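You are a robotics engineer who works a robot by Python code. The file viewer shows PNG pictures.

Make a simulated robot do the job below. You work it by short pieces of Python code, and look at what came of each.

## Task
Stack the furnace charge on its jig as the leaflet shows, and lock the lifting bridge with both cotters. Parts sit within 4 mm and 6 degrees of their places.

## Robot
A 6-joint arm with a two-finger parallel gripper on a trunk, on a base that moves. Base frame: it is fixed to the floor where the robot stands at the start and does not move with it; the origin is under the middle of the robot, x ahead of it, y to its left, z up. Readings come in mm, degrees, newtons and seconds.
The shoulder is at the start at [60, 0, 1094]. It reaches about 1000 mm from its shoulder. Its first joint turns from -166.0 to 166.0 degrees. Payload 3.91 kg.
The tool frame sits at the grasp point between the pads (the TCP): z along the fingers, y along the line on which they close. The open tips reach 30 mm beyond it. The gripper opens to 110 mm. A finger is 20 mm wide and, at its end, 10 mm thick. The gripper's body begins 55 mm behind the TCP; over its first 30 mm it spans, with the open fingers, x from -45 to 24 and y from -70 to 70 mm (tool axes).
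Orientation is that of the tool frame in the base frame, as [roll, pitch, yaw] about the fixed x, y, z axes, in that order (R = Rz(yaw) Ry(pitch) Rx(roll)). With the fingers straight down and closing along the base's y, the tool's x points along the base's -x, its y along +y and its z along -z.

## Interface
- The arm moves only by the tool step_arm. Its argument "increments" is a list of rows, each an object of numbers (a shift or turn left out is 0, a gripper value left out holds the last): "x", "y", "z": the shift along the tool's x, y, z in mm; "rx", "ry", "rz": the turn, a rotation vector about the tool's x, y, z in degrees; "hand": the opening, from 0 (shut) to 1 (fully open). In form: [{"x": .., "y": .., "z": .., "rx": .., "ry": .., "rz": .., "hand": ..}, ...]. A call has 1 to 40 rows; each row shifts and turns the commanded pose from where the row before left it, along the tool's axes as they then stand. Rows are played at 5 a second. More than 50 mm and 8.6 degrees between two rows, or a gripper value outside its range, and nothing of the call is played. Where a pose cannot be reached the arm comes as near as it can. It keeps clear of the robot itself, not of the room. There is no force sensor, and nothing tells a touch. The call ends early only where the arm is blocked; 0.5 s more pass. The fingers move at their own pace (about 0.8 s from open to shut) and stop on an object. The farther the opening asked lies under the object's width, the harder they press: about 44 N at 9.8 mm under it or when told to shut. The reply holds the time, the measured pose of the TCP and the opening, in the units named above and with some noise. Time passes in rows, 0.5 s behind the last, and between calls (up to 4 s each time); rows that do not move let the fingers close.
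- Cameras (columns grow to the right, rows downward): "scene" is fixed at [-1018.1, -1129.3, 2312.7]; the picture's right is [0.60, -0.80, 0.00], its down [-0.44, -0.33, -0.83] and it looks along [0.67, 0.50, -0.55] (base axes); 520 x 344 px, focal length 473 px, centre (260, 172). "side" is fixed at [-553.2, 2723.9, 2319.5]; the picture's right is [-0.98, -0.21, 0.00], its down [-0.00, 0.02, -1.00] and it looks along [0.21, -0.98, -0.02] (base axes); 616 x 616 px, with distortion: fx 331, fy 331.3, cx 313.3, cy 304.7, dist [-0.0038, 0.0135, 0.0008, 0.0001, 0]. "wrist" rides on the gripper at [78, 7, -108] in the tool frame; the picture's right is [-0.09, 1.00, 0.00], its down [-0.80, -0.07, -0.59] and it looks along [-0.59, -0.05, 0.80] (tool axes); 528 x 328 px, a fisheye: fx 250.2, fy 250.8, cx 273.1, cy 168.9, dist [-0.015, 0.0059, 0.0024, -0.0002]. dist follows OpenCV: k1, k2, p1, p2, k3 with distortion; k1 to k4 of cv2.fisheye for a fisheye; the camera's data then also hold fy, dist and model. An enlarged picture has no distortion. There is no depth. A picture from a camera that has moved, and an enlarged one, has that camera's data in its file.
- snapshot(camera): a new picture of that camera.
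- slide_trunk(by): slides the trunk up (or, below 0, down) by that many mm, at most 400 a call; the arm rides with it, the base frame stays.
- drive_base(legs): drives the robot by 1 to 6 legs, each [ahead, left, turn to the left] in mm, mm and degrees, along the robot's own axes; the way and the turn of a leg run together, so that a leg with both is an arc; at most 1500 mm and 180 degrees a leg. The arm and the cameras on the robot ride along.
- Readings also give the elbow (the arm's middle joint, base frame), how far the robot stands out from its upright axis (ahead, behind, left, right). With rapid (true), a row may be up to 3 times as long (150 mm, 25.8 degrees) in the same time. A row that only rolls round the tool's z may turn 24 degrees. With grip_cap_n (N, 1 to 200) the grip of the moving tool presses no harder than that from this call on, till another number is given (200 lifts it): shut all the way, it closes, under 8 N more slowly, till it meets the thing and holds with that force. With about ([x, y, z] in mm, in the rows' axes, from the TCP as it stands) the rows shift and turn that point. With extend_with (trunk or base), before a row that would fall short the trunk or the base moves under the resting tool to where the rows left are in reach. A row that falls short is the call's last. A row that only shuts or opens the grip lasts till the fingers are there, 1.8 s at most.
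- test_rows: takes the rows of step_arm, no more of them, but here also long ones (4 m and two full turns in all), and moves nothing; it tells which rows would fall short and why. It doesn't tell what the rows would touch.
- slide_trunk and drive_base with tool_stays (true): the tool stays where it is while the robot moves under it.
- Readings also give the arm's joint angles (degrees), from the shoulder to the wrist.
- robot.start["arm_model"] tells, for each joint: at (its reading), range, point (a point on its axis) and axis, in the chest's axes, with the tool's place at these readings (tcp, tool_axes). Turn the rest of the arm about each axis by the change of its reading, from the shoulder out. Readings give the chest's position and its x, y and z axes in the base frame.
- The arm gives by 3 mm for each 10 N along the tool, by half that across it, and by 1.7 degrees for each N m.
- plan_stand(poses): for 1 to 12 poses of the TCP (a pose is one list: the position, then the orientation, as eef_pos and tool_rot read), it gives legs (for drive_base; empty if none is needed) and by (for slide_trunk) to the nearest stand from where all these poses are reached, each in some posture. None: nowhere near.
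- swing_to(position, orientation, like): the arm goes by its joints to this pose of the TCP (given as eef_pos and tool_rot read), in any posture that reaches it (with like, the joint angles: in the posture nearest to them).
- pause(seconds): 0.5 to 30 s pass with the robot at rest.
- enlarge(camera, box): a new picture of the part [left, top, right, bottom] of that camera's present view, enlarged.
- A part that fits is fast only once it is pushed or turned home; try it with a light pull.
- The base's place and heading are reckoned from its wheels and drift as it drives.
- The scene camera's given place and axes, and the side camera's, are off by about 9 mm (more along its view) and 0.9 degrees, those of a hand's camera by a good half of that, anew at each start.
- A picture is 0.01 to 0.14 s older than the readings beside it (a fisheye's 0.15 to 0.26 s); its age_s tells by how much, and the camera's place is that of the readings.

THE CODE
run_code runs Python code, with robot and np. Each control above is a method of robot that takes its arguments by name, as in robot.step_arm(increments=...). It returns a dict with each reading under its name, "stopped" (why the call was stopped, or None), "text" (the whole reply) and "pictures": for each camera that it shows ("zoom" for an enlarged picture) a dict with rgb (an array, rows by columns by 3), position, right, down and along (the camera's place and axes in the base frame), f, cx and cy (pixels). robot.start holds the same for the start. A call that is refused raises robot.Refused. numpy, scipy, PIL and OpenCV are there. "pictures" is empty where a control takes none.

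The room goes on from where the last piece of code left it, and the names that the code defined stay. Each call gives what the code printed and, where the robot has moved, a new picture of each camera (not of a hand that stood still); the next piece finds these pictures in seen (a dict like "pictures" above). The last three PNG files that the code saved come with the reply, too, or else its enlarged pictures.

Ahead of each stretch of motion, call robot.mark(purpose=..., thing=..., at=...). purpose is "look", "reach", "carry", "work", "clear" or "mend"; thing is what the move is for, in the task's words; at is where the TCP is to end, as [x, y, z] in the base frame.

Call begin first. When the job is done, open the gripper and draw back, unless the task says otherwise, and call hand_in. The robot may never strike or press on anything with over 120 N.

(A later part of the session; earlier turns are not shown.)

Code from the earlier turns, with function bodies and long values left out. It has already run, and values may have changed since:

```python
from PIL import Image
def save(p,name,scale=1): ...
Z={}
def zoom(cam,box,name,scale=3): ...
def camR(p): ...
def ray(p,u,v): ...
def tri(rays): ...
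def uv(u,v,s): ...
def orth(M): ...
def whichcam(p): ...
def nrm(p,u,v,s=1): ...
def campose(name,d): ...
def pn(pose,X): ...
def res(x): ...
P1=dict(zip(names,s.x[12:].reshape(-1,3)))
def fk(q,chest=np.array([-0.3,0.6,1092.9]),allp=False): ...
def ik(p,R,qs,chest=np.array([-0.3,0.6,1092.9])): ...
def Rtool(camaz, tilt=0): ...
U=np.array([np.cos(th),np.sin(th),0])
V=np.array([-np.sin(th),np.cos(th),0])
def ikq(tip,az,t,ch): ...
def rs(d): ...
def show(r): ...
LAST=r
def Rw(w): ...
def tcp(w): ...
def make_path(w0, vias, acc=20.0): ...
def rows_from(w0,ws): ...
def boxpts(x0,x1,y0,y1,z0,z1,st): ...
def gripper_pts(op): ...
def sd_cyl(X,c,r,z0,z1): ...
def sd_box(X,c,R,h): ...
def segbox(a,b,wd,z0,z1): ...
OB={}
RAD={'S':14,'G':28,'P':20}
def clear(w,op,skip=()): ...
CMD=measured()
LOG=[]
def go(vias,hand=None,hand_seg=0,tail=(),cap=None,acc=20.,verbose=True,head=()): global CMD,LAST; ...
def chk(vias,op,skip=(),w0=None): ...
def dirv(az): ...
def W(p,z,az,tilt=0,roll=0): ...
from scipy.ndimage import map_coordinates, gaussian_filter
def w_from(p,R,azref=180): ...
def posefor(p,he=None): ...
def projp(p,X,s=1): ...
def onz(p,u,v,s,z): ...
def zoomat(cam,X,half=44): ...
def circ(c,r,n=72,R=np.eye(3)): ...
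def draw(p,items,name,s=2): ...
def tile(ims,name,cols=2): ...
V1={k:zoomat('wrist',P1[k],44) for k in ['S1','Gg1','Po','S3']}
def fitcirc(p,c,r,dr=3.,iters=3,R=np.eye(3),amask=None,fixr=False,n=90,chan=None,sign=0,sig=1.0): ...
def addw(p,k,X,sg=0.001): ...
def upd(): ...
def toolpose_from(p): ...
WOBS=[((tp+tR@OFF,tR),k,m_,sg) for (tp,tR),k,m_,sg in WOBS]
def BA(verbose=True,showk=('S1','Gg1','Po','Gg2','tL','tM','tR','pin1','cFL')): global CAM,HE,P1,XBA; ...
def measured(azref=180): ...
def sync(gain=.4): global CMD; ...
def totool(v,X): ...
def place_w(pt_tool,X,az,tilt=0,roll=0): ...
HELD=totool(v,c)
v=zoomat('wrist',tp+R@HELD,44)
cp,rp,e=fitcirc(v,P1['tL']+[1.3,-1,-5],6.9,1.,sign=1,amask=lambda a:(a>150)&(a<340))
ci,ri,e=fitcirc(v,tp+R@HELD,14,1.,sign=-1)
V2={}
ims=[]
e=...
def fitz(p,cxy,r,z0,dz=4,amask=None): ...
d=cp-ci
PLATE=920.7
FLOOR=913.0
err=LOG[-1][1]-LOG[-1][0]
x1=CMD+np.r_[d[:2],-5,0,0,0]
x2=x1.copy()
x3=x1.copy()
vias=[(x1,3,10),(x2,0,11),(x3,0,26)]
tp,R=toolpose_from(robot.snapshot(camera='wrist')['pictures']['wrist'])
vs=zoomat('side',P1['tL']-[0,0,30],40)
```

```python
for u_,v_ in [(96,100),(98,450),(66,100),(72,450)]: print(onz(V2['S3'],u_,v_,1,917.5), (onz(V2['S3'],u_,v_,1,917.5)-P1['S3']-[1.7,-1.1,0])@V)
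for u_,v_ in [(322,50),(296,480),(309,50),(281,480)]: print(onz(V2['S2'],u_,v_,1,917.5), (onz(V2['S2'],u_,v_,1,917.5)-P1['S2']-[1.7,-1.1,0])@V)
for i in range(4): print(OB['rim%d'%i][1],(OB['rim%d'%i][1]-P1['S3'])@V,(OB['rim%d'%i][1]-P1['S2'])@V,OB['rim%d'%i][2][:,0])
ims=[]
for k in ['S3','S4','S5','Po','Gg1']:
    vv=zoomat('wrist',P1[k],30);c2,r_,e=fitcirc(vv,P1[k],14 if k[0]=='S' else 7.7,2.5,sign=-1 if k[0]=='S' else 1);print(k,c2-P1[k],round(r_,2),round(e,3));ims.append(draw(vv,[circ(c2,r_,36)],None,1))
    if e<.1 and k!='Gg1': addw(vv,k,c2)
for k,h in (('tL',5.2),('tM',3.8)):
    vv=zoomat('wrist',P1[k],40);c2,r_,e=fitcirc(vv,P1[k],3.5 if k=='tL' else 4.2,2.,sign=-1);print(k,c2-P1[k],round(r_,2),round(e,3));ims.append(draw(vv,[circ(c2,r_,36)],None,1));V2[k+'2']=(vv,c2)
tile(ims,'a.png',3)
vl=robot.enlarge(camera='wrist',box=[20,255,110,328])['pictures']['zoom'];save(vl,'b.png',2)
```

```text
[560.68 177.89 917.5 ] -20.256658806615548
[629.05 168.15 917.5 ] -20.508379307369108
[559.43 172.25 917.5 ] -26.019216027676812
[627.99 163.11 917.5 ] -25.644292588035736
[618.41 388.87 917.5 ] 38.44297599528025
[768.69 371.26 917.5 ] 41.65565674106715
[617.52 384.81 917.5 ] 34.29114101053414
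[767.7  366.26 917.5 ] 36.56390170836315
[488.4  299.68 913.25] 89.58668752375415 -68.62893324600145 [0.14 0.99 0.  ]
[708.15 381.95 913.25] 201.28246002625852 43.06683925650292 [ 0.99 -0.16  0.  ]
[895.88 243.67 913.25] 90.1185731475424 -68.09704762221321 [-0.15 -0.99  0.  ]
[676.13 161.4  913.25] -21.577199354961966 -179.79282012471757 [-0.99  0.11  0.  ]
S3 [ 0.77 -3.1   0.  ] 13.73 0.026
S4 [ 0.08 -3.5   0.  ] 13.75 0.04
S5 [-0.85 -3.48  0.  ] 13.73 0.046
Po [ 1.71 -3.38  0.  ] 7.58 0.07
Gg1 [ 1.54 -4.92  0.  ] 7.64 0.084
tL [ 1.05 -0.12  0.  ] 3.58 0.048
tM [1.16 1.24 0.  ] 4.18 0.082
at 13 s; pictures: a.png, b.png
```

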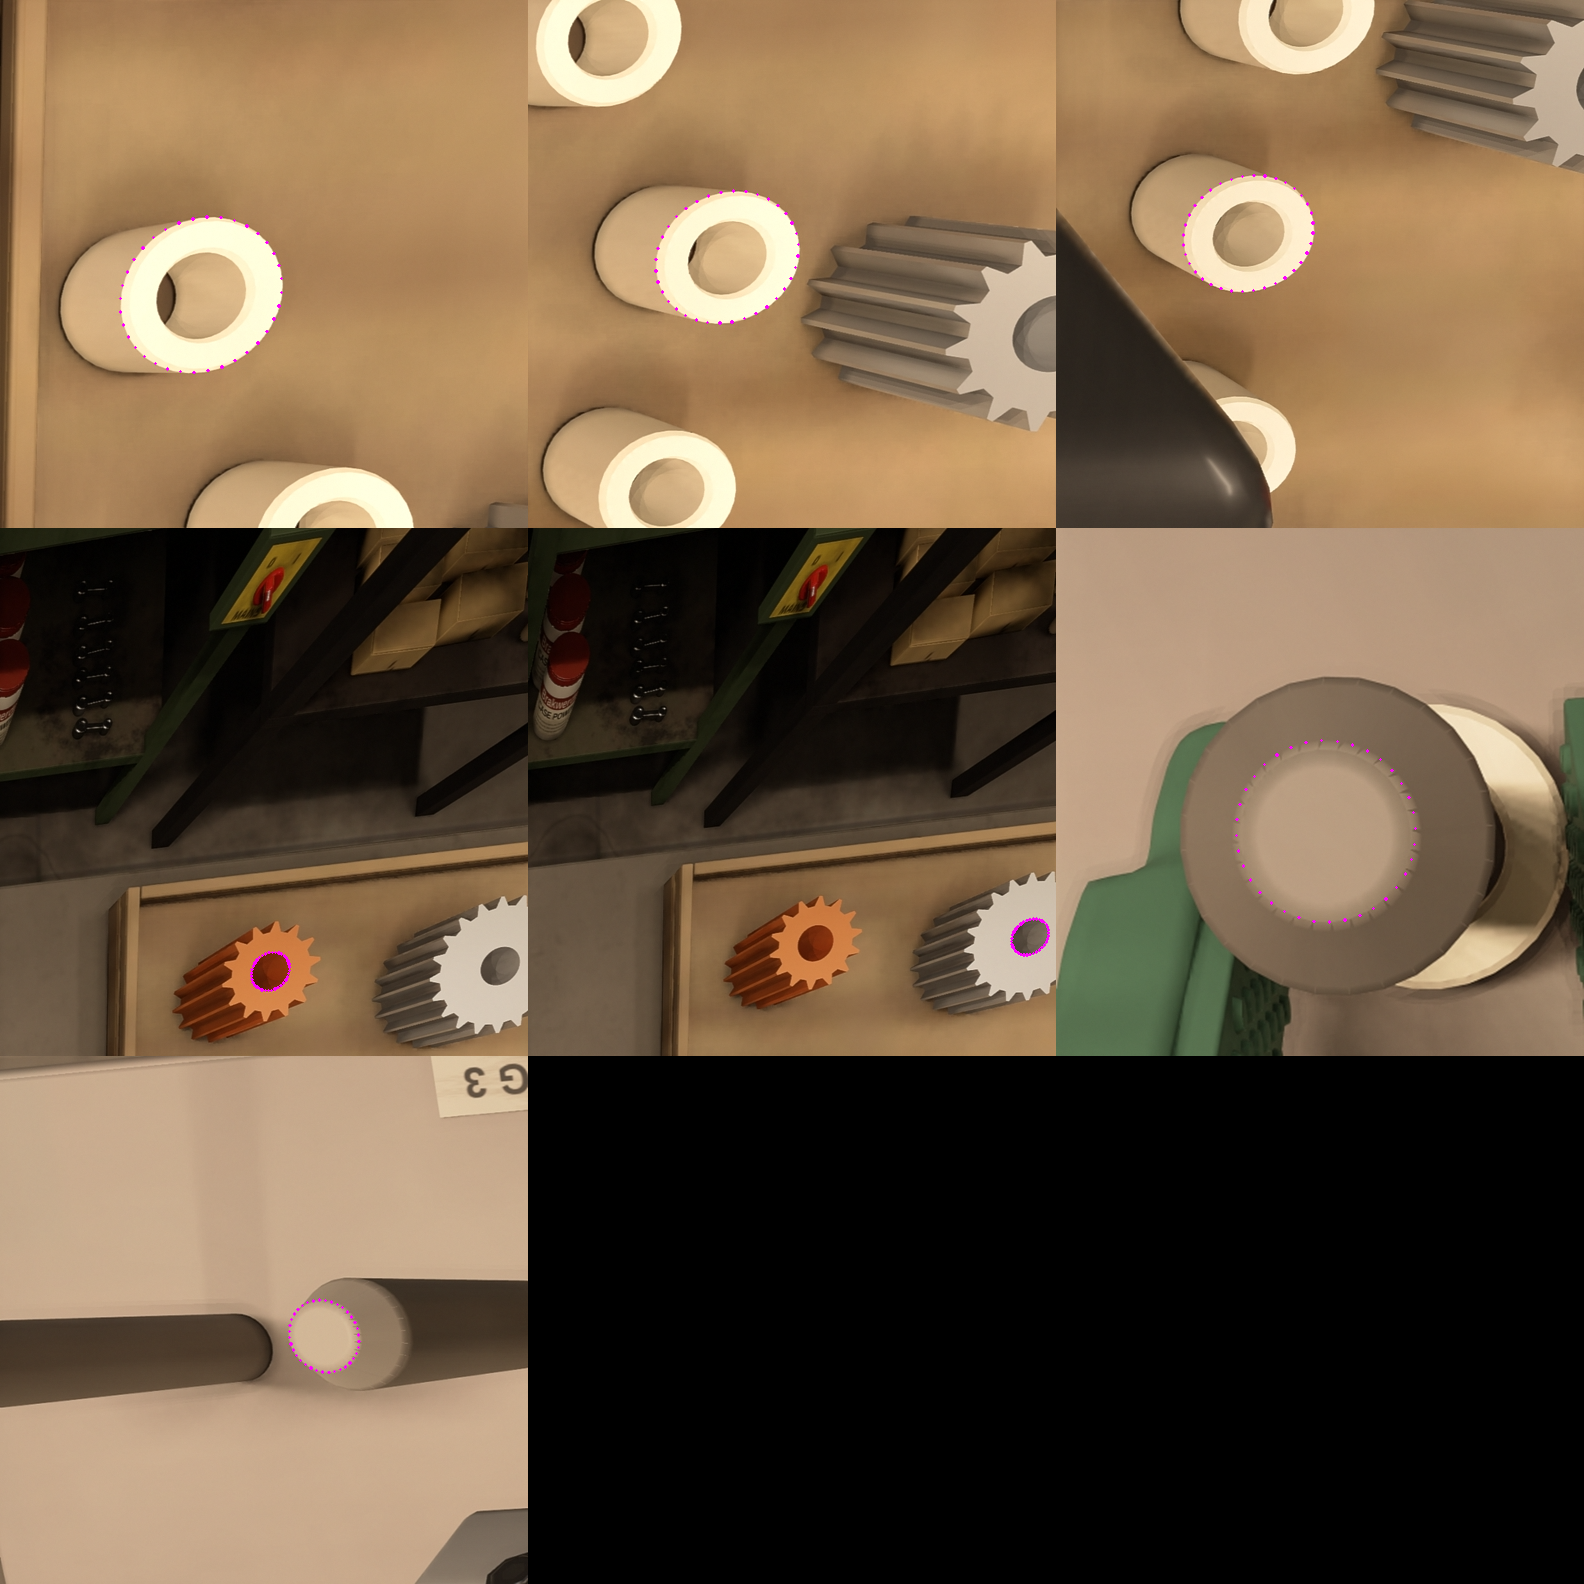

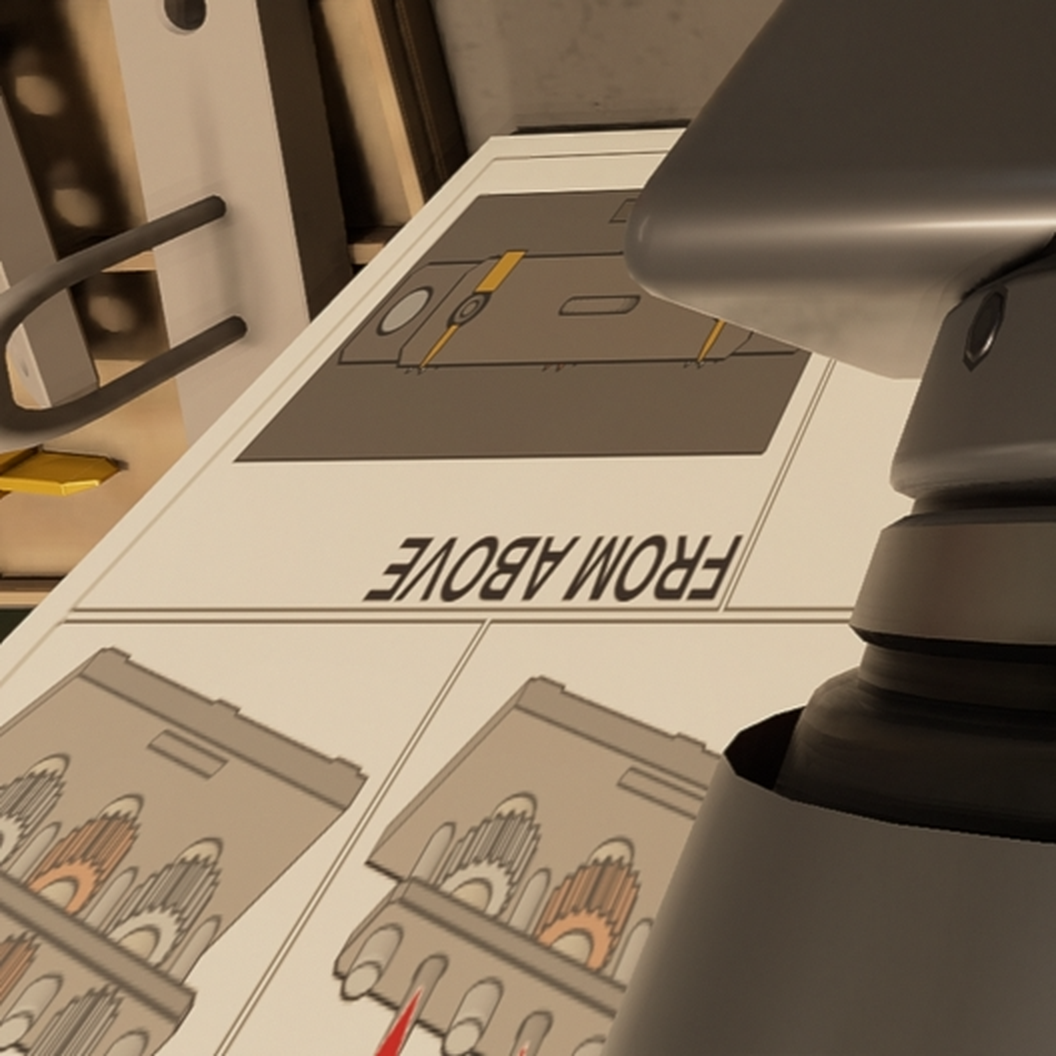

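```python
WOBS=[o for o in WOBS if abs(o[0][0][2]-toolpose_from(V2['tL2'][0])[0][2])>1e-6]
a=P1['S3']-23*V;OB['rim3']=segbox(a-130*U,a+280*U,5.6,910,917.5)
a=P1['S2']+37.7*V;OB['rim1']=segbox(a-185*U,a+230*U,5.6,910,917.5)
for k in ['S2','S3','S4','S5','S6']:
    print(k,[(az,)+tuple(map(str,clear([*(P1[k]+5.6*dirv(az))[:2],920.3,az,30,0],40,(k,)))) for az in (172,190,200,210,220,230,240,250,262)])
HT={'S':12.5,'G':15.5,'P':21.5}   # height of the fitted top edge over the part's underside
THK={'S':13,'G':16,'P':22};SH={'tL':5.2,'tR':5.2,'tM':3.8}
def wristpose(): return toolpose_from(robot.snapshot(camera='wrist')['pictures']['wrist'])
def fit_held(kind,half=44):
    tp,R=wristpose();X=tp+R@HELD;v=zoomat('wrist',X,half)
    if kind=='S': c,r_,e=fitcirc(v,X,13.95,2.5,sign=-1,amask=lambda a:np.abs(np.cos(np.radians(a-CMD[3])))>.35)
    else: c,r_,e=fitcirc(v,X,7.7,2.5,sign=0)
    return v,c,r_,e
def release_and_back(op,thing,back=62,up=0):
    sync(.3)
    R=Rw(CMD);w=CMD.copy();w[:3]+=-back*R[:,2]+[0,0,up]
    robot.mark(purpose='clear',thing=thing,at=tcp(w)[0].round().tolist())
    go([(w,0,36)],head=[{'hand':op/110.}])
def grasp_ring(k,az,op,thing,pre,tipz=7.4,cap=20,tilt=30,off=5.6,hz=1000):
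    global HELD,TIPH
    sync(.5);g=P1[k]+off*dirv(az)
    vias=list(pre)+[(W(g,hz,az,tilt),55,44),(W(g,FLOOR+tipz+22,az,tilt),0,30),(W(g,FLOOR+tipz,az,tilt),0,14)]
    assert chk(vias,op,(k,))>2.5
    robot.mark(purpose='reach',thing=thing,at=tcp(vias[-1][0])[0].round().tolist())
    m=go(vias,hand=op if abs(op-LAST['grip_width'])>3 else None,tail=[{},{'hand':0},{}],cap=cap)
    tp,R=wristpose();HELD=R.T@(P1[k]-tp);v,c,r_,e=fit_held(k[0]);HELD=totool(v,c);print('held',HELD,'moved',c-P1[k],round(r_,2),round(e,3))
    draw(v,[circ(c,r_)],'a.png',1);TIPH=m[2]-FLOOR
    return c,r_,e
def carry_ring(k,post,thing,pre,base,az=172,tilt=30):
    OB.pop(k,None);sync(.4)
    hov=place_w(HELD,P1[post]+[0,0,HT[k[0]]+11],az,tilt);vias=list(pre)+[(hov,0,44)]
    assert chk(vias,LAST['grip_width'])>5
    robot.mark(purpose='carry',thing=thing,at=tcp(place_w(HELD,[*P1[post][:2],base+HT[k[0]]],az,tilt))[0].round().tolist())
    go(vias,tail=[{}])
def look_post(k,post):
    global HELD
    v,ci,ri,e=fit_held(k[0])
    guess=P1[post]-[0,0,SH[post]]
    best=None
    for dx in(-1.5,0,1.5):
        for dy in(-1.5,0,1.5):
            c1,r1,e1=fitcirc(v,P1[post]+[dx,dy,0],4.2 if post=='tM' else 3.65,1.0,sign=-1,fixr=True,n=60)
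            if best is None or e1<best[2]: best=(c1,r1,e1)
    cp=best[0];d=cp-ci
    print('ring r',round(ri,2),round(e,3),'slip',totool(v,ci)-HELD,'post-map',cp-P1[post],round(best[2],3),'offset',d)
    HELD=totool(v,ci);draw(v,[circ(ci,ri),circ(cp,best[1],24),circ(cp-[0,0,SH[post]],6.95,36)],'b.png',1)
    return d,(e<.08 and best[2]<.12 and np.linalg.norm(d[:2])<4),v,cp
def lower_ring(k,post,d,base,gap=0.0):
    # d = post tip - ring top, as seen; go down until the part's underside is at base
    dz=(base+HT[k[0]]+gap)-(P1[post][2]-d[2]);dz2=base+gap+TIPH-(measured()[2]+CMD[2])/2;print('dz',dz,dz2)
    x1=CMD+np.r_[d[:2],-5,0,0,0];x2=x1.copy();x2[2]=CMD[2]-25;x3=x1.copy();x3[2]=CMD[2]+(dz+dz2)/2
    go([(x1,3,10),(x2,0,11),(x3,0,26)] if x3[2]<x2[2]-3 else [(x1,3,10),(x3,0,11)])
    vs=zoomat('scene',[*P1[post][:2],base+25],43);draw(vs,[circ([*P1[post][:2],base],RAD[k[0]],24)],'c.png',2)
    OB[k+'_set']=('cyl',P1[post].copy(),RAD[k[0]],base,base+THK[k[0]])
OB['S1_set']=('cyl',P1['tL'].copy(),14,PLATE,PLATE+13)
OB['plate']=('box',np.r_[P1['tM'][:2]+19*U[:2]*0,915.3],np.c_[U,V,[0,0,1]],np.array([60,149,5.4]))
```

```text
S2 [(172, '4.9', 'rim1'), (190, '5.0', 'rim1'), (200, '6.2', 'rim1'), (210, '8.1', 'rim1'), (220, '10.6', 'rim1'), (230, '13.8', 'rim1'), (240, '16.2', 'rim1'), (250, '20.1', 'rim1'), (262, '26.4', 'rim1')]
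S3 [(172, '-2.2', 'rim3'), (190, '-2.2', 'rim3'), (200, '-2.2', 'rim3'), (210, '-1.6', 'rim3'), (220, '0.3', 'rim3'), (230, '2.1', 'rim3'), (240, '4.4', 'rim3'), (250, '6.8', 'rim3'), (262, '5.7', 'S4')]
S4 [(172, '-3.3', 'Pg1'), (190, '0.3', 'Pg1'), (200, '4.8', 'Pg1'), (210, '9.6', 'Pg1'), (220, '5.7', 'S5'), (230, '5.3', 'S5'), (240, '5.3', 'S5'), (250, '5.8', 'S5'), (262, '6.7', 'S3')]
S5 [(172, '-1.7', 'leaflet'), (190, '7.1', 'rim3'), (200, '7.7', 'rim3'), (210, '8.1', 'S4'), (220, '5.2', 'S4'), (230, '4.7', 'S4'), (240, '5.3', 'S6'), (250, '5.3', 'S6'), (262, '5.3', 'S4')]
S6 [(172, '-2.1', 'leaflet'), (190, '1.8', 'leaflet'), (200, '7.2', 'rim3'), (210, '8.3', 'rim3'), (220, '9.5', 'rim3'), (230, '6.9', 'S5'), (240, '6.3', 'Go'), (250, '3.4', 'Go'), (262, '3.0', 'Go')]
at 13 s; pictures: none, as the robot has not moved
```

```python
release_and_back(40,'first spacer',back=70)
c,r_,e=grasp_ring('S4',210,40,'second spacer',[],hz=1000)
assert 25<LAST['grip_width']<29 and e<.1
carry_ring('S4','tM','second spacer onto the middle post',[(W(CMD,1000,CMD[3],30),60,44),(W(P1['tL']+50*V,1068,180,30),70,44),(W(P1['tM']+5.6*dirv(172),1062,172,30),35,44)],PLATE)
d,ok,v,cp=look_post('S4','tM');print(ok)
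```

```text
5 rows; t 15.0 cmd [607.01  19.29 988.01 171.97  30.09  -0.01] err [-0.23 -0.48 -2.1   0.3  -0.2  -0.57] grip 40.0 q [-11.6, 47.4, 0.0, 71.9, 10.0, 88.9, 16.8] chest z 1093.2
min clearance (np.float64(9.7), 'Pg1') rows 10
13 rows; t 19.3 cmd [647.25 209.6  920.4  210.    30.     0.  ] err [-0.4   0.39 -2.01 -0.3  -0.19  0.24] grip 26.8 q [-33.6, 64.5, 0.0, 50.5, 1.7, 94.6, 3.6] chest z 1093.2
held [-1.64 -0.04 20.81] moved [0.79 1.25 0.  ] 13.91 0.021
min clearance (np.float64(13.2), 'tM') rows 12
13 rows; t 22.7 cmd [ 559.27  -60.47 1008.95  172.     30.      0.  ] err [-1.83 -1.34  0.56  0.22  0.15 -0.22] grip 26.8 q [-4.0, 40.7, 0.0, 81.2, 6.1, 87.5, 10.0] chest z 1092.4
ring r 13.89 0.019 slip [ 0.02 -0.    0.01] post-map [-1.19 -0.4   0.  ] 0.04 offset [  0.79   1.61 -23.59]
True
at 23 s; pictures: scene, wrist, side, a.png, b.png
```

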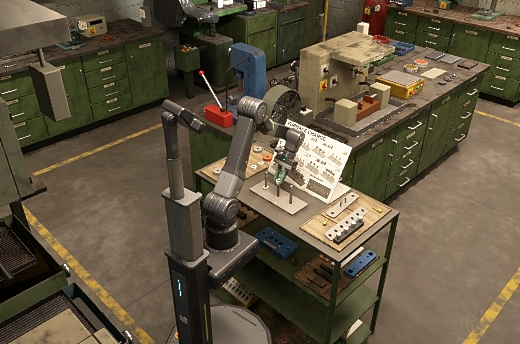

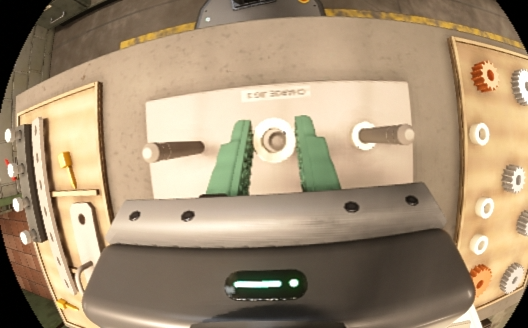

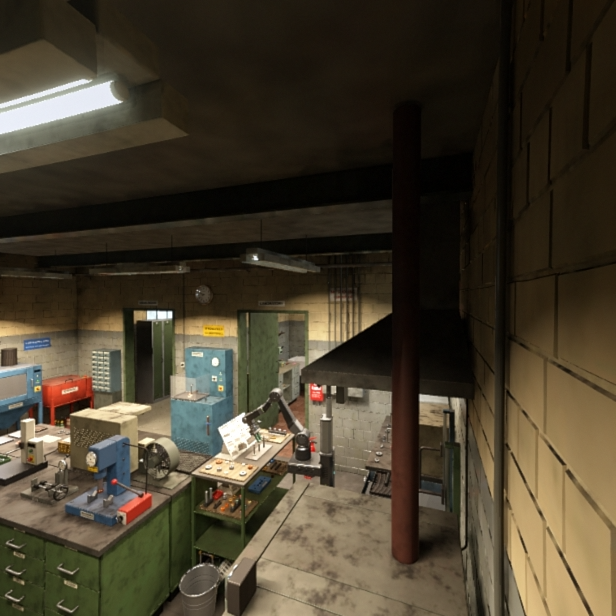

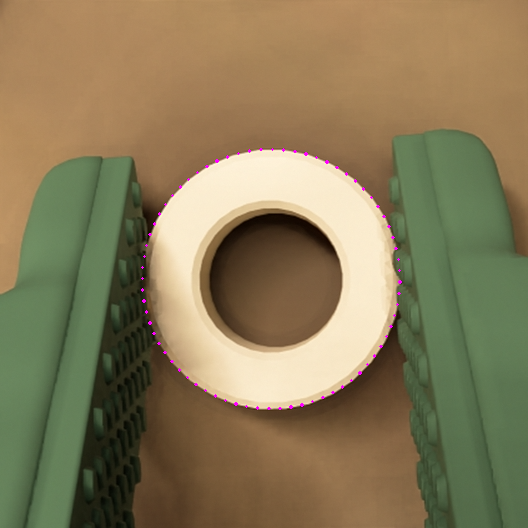

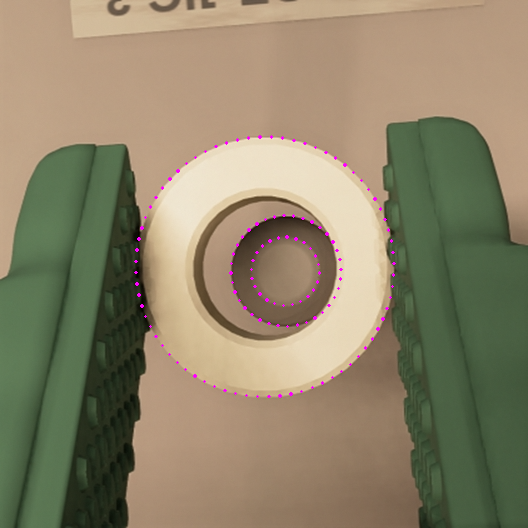

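```python
lower_ring('S4','tM',d,PLATE)
import shutil;shutil.copy('c.png','c0.png')
release_and_back(40,'second spacer',back=80)
c,r_,e=grasp_ring('S2',205,40,'third spacer',[(W(P1['tL']+50*U+20*V,1012,178,30),60,44)],tipz=7.8,hz=1000)
assert 25<LAST['grip_width']<29 and e<.1
carry_ring('S2','tR','third spacer onto the right post',[(W(CMD,1000,CMD[3],30),60,44),(W(P1['tL']+70*V,1066,182,30),90,44),(W(P1['tR']+5.6*dirv(172),1066,172,30),22,44)],PLATE)
d,ok,v,cp=look_post('S2','tR');print(ok)
tile([Image.open('a.png'),Image.open('b.png')],'b.png');shutil.copy('c0.png','c.png')
```

```text
dz -82.98377880475186 -83.14470517840277
6 rows; t 24.2 cmd [560.06 -58.86 925.89 172.    30.     0.  ] err [-1.18 -0.77  0.64  0.19  0.21 -0.15] grip 26.8 q [-4.2, 48.9, 0.0, 83.2, 6.2, 77.5, 9.2] chest z 1093.4
6 rows; t 26.2 cmd [599.39 -64.69 995.31 172.06  30.06  -0.05] err [ 0.2  -0.97 -0.84  0.07  0.12  0.09] grip 40.7 q [-3.4, 46.2, 0.0, 73.5, 5.6, 89.8, 9.8] chest z 1093.2
min clearance (np.float64(7.2), 'rim1') rows 15
18 rows; t 29.3 cmd [677.49 339.66 920.8  205.    30.     0.  ] err [ -4.47 -24.33  73.32  -1.97  -0.15  -0.15] grip 40.7 q [-38.0, 70.7, 0.0, 22.9, 8.4, 114.9, 16.8] chest z 1092.2
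held [-51.31  18.74  78.42] moved [ 1.75 -0.56 -0.  ] 13.82 0.048
Traceback (most recent call last):
  File "code26", line 6, in <module>
    assert 25<LAST['grip_width']<29 and e<.1
           ^^^^^^^^^^^^^^^^^^^^^^^^^^^^^^^^^
AssertionError
at 29 s; pictures: scene, wrist, side, c.png, c0.png, a.png
```

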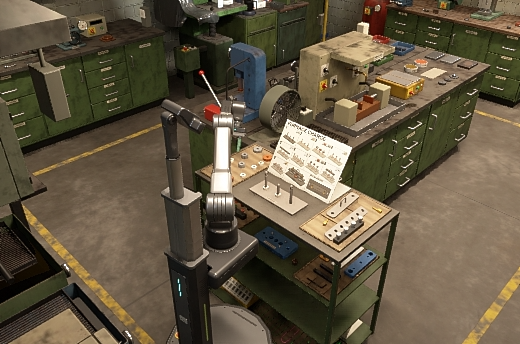

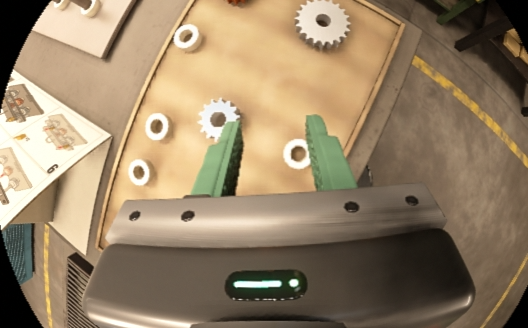

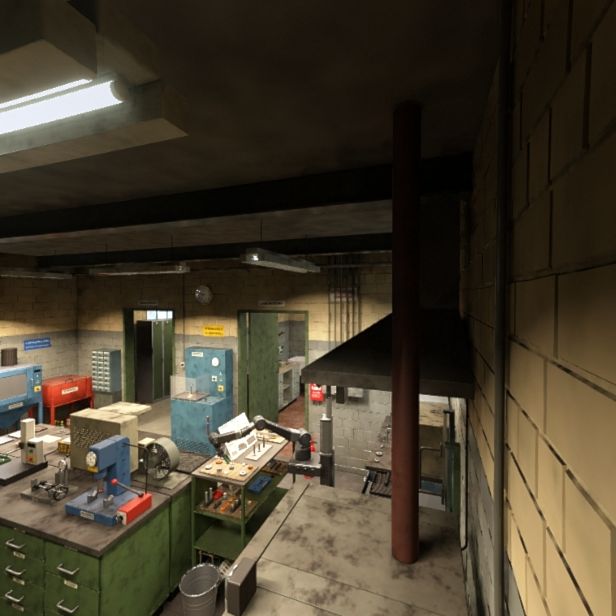

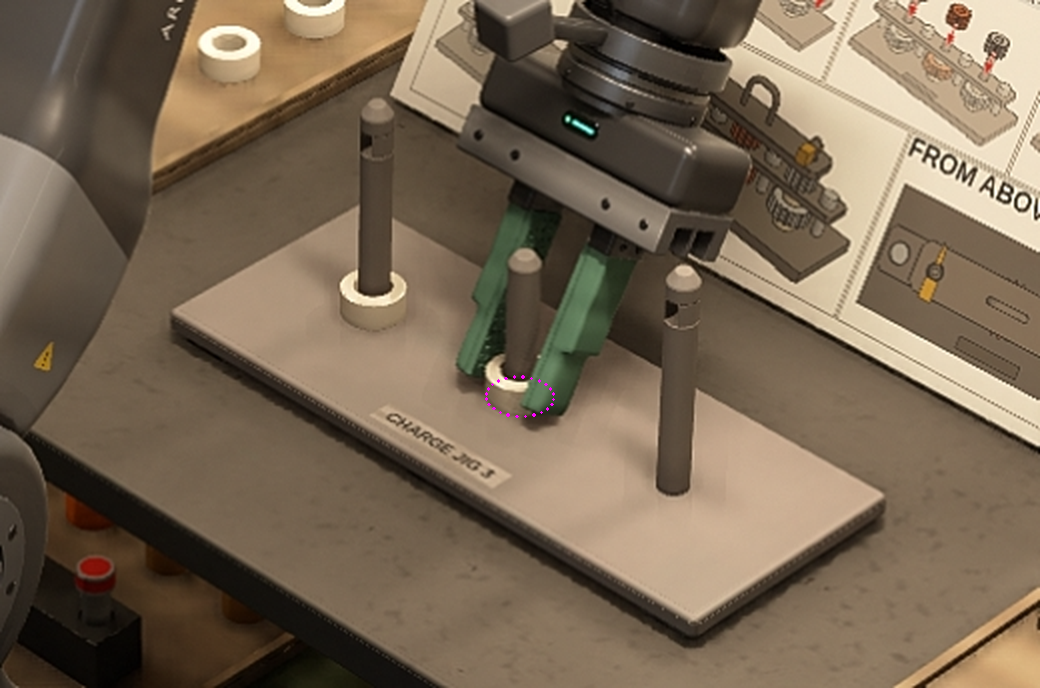

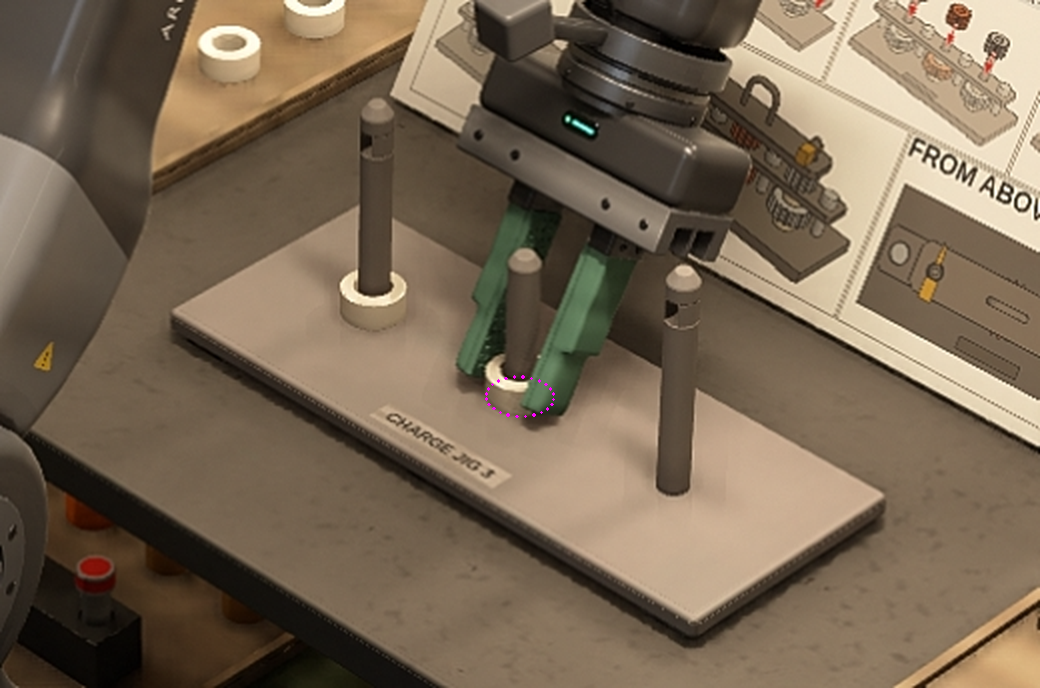

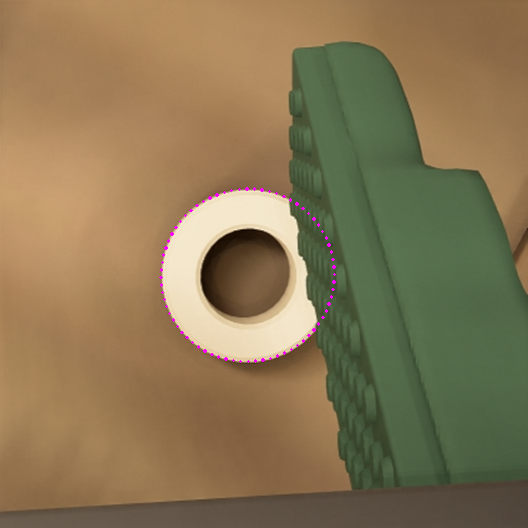

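```python
print(LAST['text'])
CMD=measured(205);print(CMD)
def test(vias,w0=None):
    w0=CMD if w0 is None else w0
    t=robot.test_rows(increments=rows_from(w0,make_path(w0,vias)[0]))['text'];return t
CH=np.array([92,-48,1093.])
for az in (205,220,235,250):
    g=P1['S2']+5.6*dirv(az)
    vias=[(W(g,962,az,30),18,36),(W(g,FLOOR+7.8,az,30),0,18)]
    print(az,test(vias),chk(vias,40,('S2',)),[ikq([*g[:2],z],az,30,CH)[0][[3,5]] for z in (921,962,1000)])
```

```text
clock: 29.3
eef_pos: [686.9, 320.3, 1021.2]
tool_rot: [179.9, -29.8, -157.2]
grip_width: 40.7
joint angles: [-38.0, 70.7, 0.0, 22.9, 8.4, 114.9, 16.8]
elbow: [457.2, 191.0, 1282.5]
out of reach, approached as far as the arm can: row 11 (row 11: joint 5 at its end (1 is at the shoulder); short by 20.0 mm and 2.0 degrees)
joints allow a turn about the tool's z of: [150.0, -190.0]
trunk travel left (down, up): [-509.0, 31.0]
robot x, y, heading: [91.0, -48.5, -0.0]
stands out: [750.0, 280.0, 510.0, 280.0]
chest position: [93.3, -47.9, 1092.2]
chest axes: [[1.0, 0.0001, -0.0017], [-0.0001, 1.0, -0.0016], [0.0017, 0.0016, 1.0]]
[673.02 315.32 994.12 203.03  29.85  -0.15]
min clearance (np.float64(7.2), 'rim1') rows 5
205 every row is in reach 7.2 [array([ 16.29, 113.12]), array([ 17.03, 115.  ]), array([ 19.17, 115.  ])]
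min clearance (np.float64(10.9), 'rim1') rows 6
220 would fall short: row 3 (row 3: joint 5 at its end (1 is at the shoulder); short by 17.0 mm and 6.0 degrees; another posture of the arm reaches the last pose; with extend_with the robot looks for a place from which the rows are in reach) 10.9 [array([ 16.02, 113.68]), array([ 17.42, 115.  ]), array([ 19.61, 115.  ])]
min clearance (np.float64(15.3), 'rim1') rows 9
235 would fall short: row 3 (row 3: joint 5 at its end (1 is at the shoulder); short by 5.0 mm and 3.0 degrees; another posture of the arm reaches the last pose; with extend_with the robot looks for a place from which the rows are in reach) 15.3 [array([ 19.27, 110.78]), array([ 17.83, 114.61]), array([ 19.63, 115.  ])]
min clearance (np.float64(20.4), 'rim1') rows 11
250 every row is in reach 20.4 [array([ 25.35, 105.  ]), array([ 24.08, 108.7 ]), array([ 21.92, 112.61])]
at 29 s; pictures: scene, wrist, side
```

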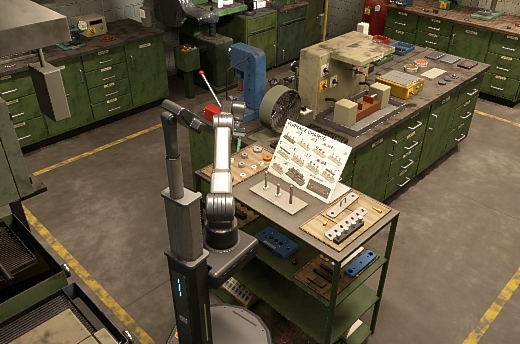

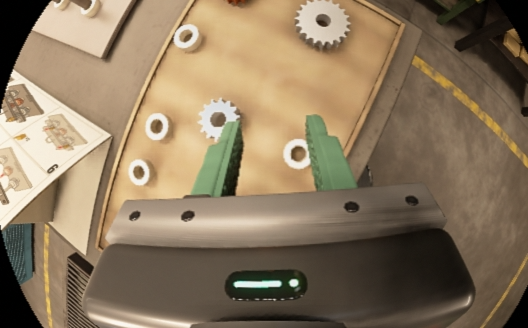

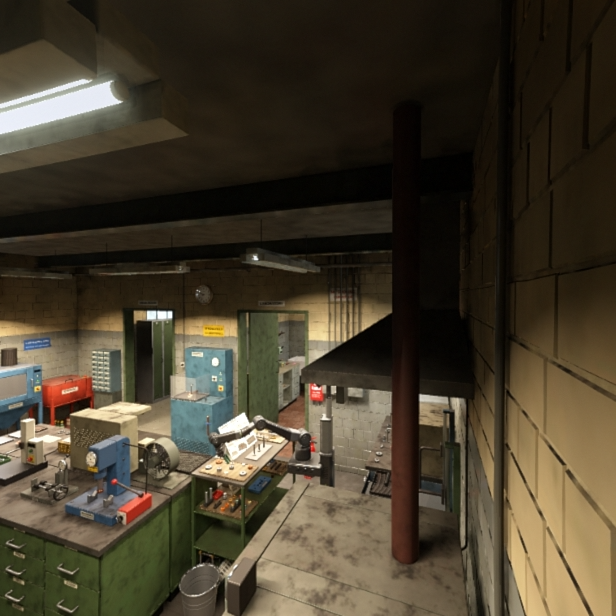

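```python
print('zero row:',robot.test_rows(increments=[{}])['text'],'| up:',robot.test_rows(increments=[{'x':-4}])['text'],'|',robot.test_rows(increments=[{'x':25}])['text'])
def go(vias,hand=None,hand_seg=0,tail=(),cap=None,acc=20.,verbose=True,head=()):
    global CMD,LAST
    rows=[]
    if vias:
        ws,sg=make_path(CMD,vias,acc);rows=rows_from(CMD,ws)
        t=robot.test_rows(increments=rows[:40])['text']
        if 'every row is in reach' not in t: raise RuntimeError('not played: '+t)
        if hand is not None:
            i=int(np.argmax(sg>=hand_seg));rows[i]['hand']=hand/110.
    rows=list(head)+rows+list(tail);assert len(rows)<=40
    kw={} if cap is None else {'grip_cap_n':cap}
    r=robot.step_arm(increments=rows,**kw);LAST=r
    if vias: CMD=np.array(vias[-1][0],float)
    m=measured(CMD[3]);LOG.append((CMD.copy(),m))
    if verbose: print(len(rows),'rows; t',r['clock'],'cmd',CMD,'err',m-CMD,'grip',r['grip_width'],'q',r['joint angles'],'chest z',r['chest position'][2])
    if r['stopped'] or 'out of reach' in r['text']: print(r['text']); raise RuntimeError('stopped: %s'%r['stopped'])
    return m
g=P1['S2']+5.6*dirv(205)
vias=[(W(g,958,205,27.5),15,30),(W(g,945,205,28),0,20)]
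print(test(vias),chk(vias,40,('S2',)))
robot.mark(purpose='reach',thing='third spacer',at=tcp(W(g,920.8,205,30))[0].round().tolist())
m=go(vias)
```

```text
zero row: every row is in reach | up: every row is in reach | every row is in reach
min clearance (np.float64(24.2), 'rim1') rows 4
every row is in reach 24.2
4 rows; t 30.6 cmd [677.49 339.66 945.   205.    28.     0.  ] err [ 1.85  0.57  2.1  -0.01 -0.31  0.09] grip 40.7 q [-39.7, 75.8, 0.0, 19.4, 7.2, 111.5, 15.8] chest z 1092.2
at 31 s; pictures: scene, wrist, side
```

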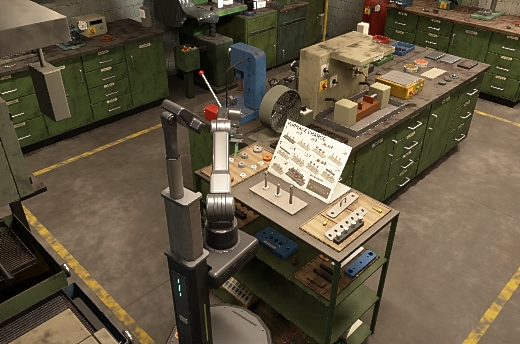

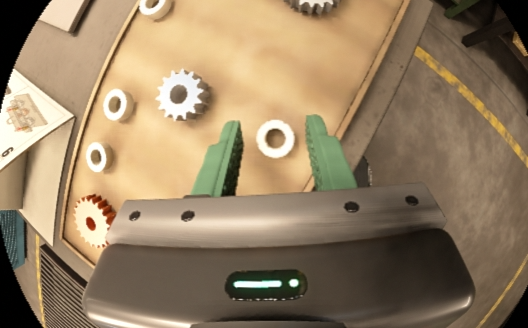

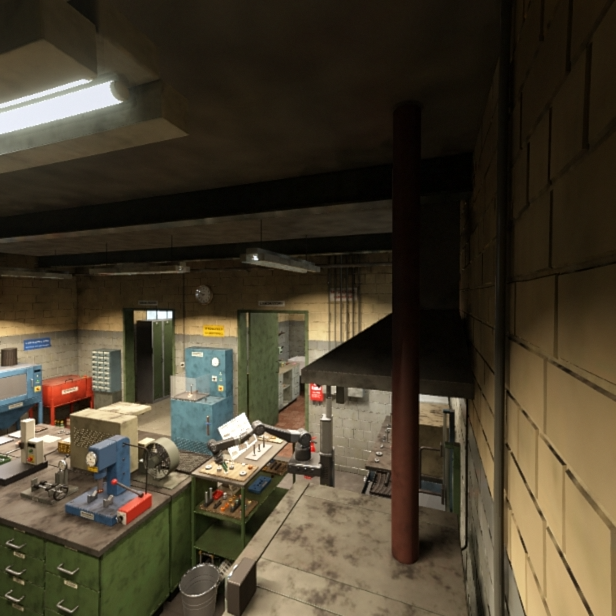

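```python
def finish_grasp(k,m):
    global HELD,TIPH
    tp,R=wristpose();HELD=R.T@(P1[k]-tp);v,c,r_,e=fit_held(k[0]);HELD=totool(v,c);print('held',HELD,'moved',c-P1[k],round(r_,2),round(e,3))
    draw(v,[circ(c,r_)],'a.png',1);TIPH=m[2]-FLOOR
    return c,r_,e
sync(.7)
m=go([(W(g,FLOOR+7.5,205,29.6),0,13)],tail=[{},{'hand':0},{}],cap=20)
c,r_,e=finish_grasp('S2',m)
assert 25<LAST['grip_width']<29 and e<.1
carry_ring('S2','tR','third spacer onto the right post',[(W(CMD[:3]-[6,4,0],985,203,26),45,40),(W(P1['tL']+70*V,1066,182,29.6),90,44),(W(P1['tR']+5.6*dirv(172),1066,172,29.6),22,44)],PLATE,tilt=29.6)
d,ok,v,cp=look_post('S2','tR');print(ok)
```

```text
6 rows; t 33.1 cmd [677.49 339.66 920.5  205.    29.6    0.  ] err [-0.25  0.23  0.32 -0.04 -0.33  0.25] grip 26.9 q [-39.7, 78.6, 0.0, 18.1, 7.5, 111.5, 15.8] chest z 1092.2
held [-2.83 -0.06 22.5 ] moved [0.32 0.43 0.  ] 13.98 0.021
min clearance (np.float64(15.0), 'tR') rows 16
17 rows; t 37.5 cmd [ 547.69 -144.22 1044.65  172.     29.6     0.  ] err [-1.41  1.78  0.07 -0.25  0.2  -0.13] grip 26.9 q [5.0, 37.5, 0.0, 80.5, 1.7, 91.5, 2.9] chest z 1093.5
ring r 13.96 0.02 slip [ 0.03 -0.03  0.02] post-map [0.32 1.65 0.  ] 0.041 offset [  2.04  -1.21 -22.99]
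True
at 37 s; pictures: scene, wrist, side, a.png, b.png
```

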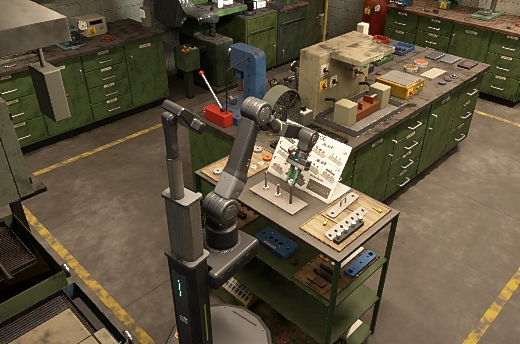

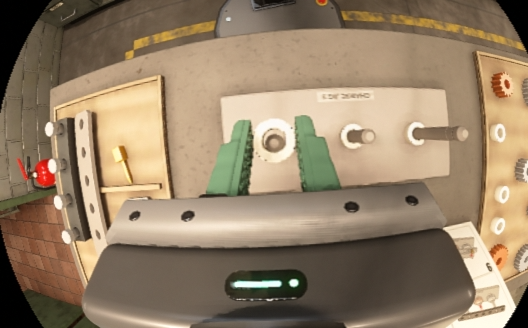

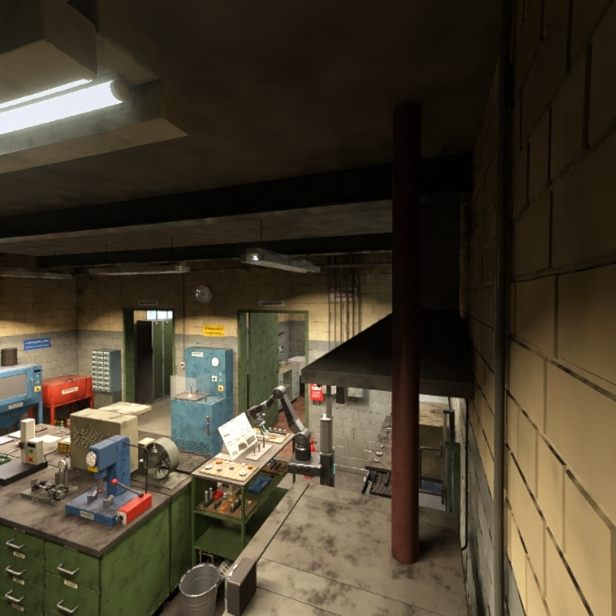

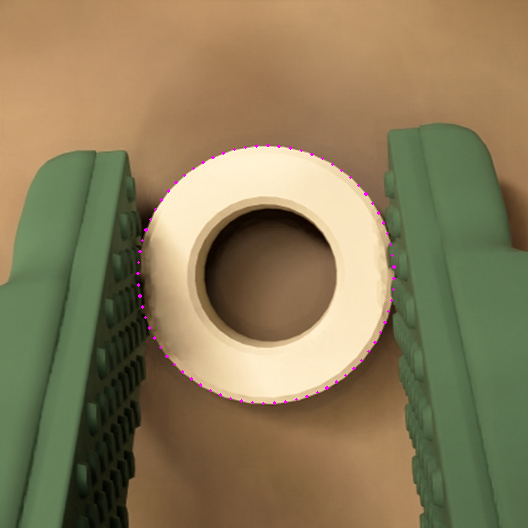

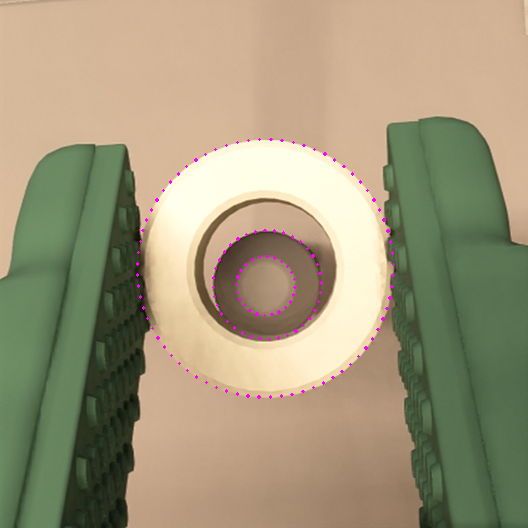

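```python
addw(v,'tR',cp)
R3={}
R3['bar']=zoomat('wrist',[560,-440,925],60);R3['cot1']=zoomat('wrist',[530,-356,925],25);R3['pins']=zoomat('wrist',[530,-475,960],45)
for k in ('tL','tM'):
    vv=zoomat('wrist',P1[k],30);c2,r_,e=fitcirc(vv,P1[k]+[.3,1.6,0],3.65 if k=='tL' else 4.2,1.5,sign=-1);print(k,c2-P1[k],round(r_,2),round(e,3))
    if e<.1: addw(vv,k,c2,.0015)
save(R3['bar'],'a.png',2);save(R3['cot1'],'b.png',2)
def toothphase(p,c,r,N,amask=None):
    a=np.arange(0,360,.5);
    if amask is not None: a=a[amask(a)]
    q=projp(p,c+r*np.c_[np.cos(np.radians(a)),np.sin(np.radians(a)),0*a]);img=np.asarray(p['rgb']).astype(float)
    pr=np.stack([map_coordinates(img[...,i],q.T[::-1],order=1) for i in range(3)],-1)
    q=projp(p,circ(c,r-9,12));top=np.median(np.stack([map_coordinates(img[...,i],q.T[::-1],order=1) for i in range(3)],-1),0)
    sgl=-np.linalg.norm(pr-top,axis=1);sgl-=sgl.mean();z=(sgl*np.exp(1j*N*np.radians(a))).mean()
    return round(np.degrees(np.angle(z))/N%(360/N),1),round(abs(z),1)
PH={}
for k in ['Gg1','Gg2','Go','Po','Pg1','Pg2']:
    N,rr=(20,26) if k[0]=='G' else (14,18)
    PH[k]=toothphase(Z['left'],P1[k],rr,N)[0];print(k,toothphase(Z['left'],P1[k],rr,N),[toothphase(Z['left'],P1[k],rr,n)[1] for n in (N-2,N-1,N+1,N+2)])
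for k,p_ in (('Gg1',V1['Gg1']),('Po',V1['Po']),('Pg1',V2['Pg1']),('Pg2',V2['Pg2'])):
    c2,_,_=fitcirc(p_,P1[k],7.7,2.5,sign=1);print(k,toothphase(p_,c2,26 if k[0]=='G' else 18,20 if k[0]=='G' else 14))
```

```text
tL [0.41 1.45 0.  ] 3.77 0.045
tM [0.3  1.49 0.  ] 4.2 0.041
Gg1 (np.float64(16.2), np.float64(29.3)) [np.float64(6.9), np.float64(10.6), np.float64(6.8), np.float64(2.6)]
Gg2 (np.float64(0.6), np.float64(30.6)) [np.float64(6.6), np.float64(1.2), np.float64(7.3), np.float64(3.7)]
Go (np.float64(5.2), np.float64(19.3)) [np.float64(4.7), np.float64(6.2), np.float64(5.6), np.float64(0.5)]
Po (np.float64(15.3), np.float64(25.7)) [np.float64(7.5), np.float64(13.3), np.float64(7.4), np.float64(1.9)]
Pg1 (np.float64(12.7), np.float64(25.7)) [np.float64(5.1), np.float64(10.1), np.float64(5.7), np.float64(0.5)]
Pg2 (np.float64(15.6), np.float64(24.2)) [np.float64(5.7), np.float64(9.9), np.float64(5.7), np.float64(2.2)]
Gg1 (np.float64(15.9), np.float64(40.9))
Po (np.float64(15.2), np.float64(34.3))
Pg1 (np.float64(12.3), np.float64(28.6))
Pg2 (np.float64(15.8), np.float64(26.8))
at 37 s; pictures: a.png, b.png
```

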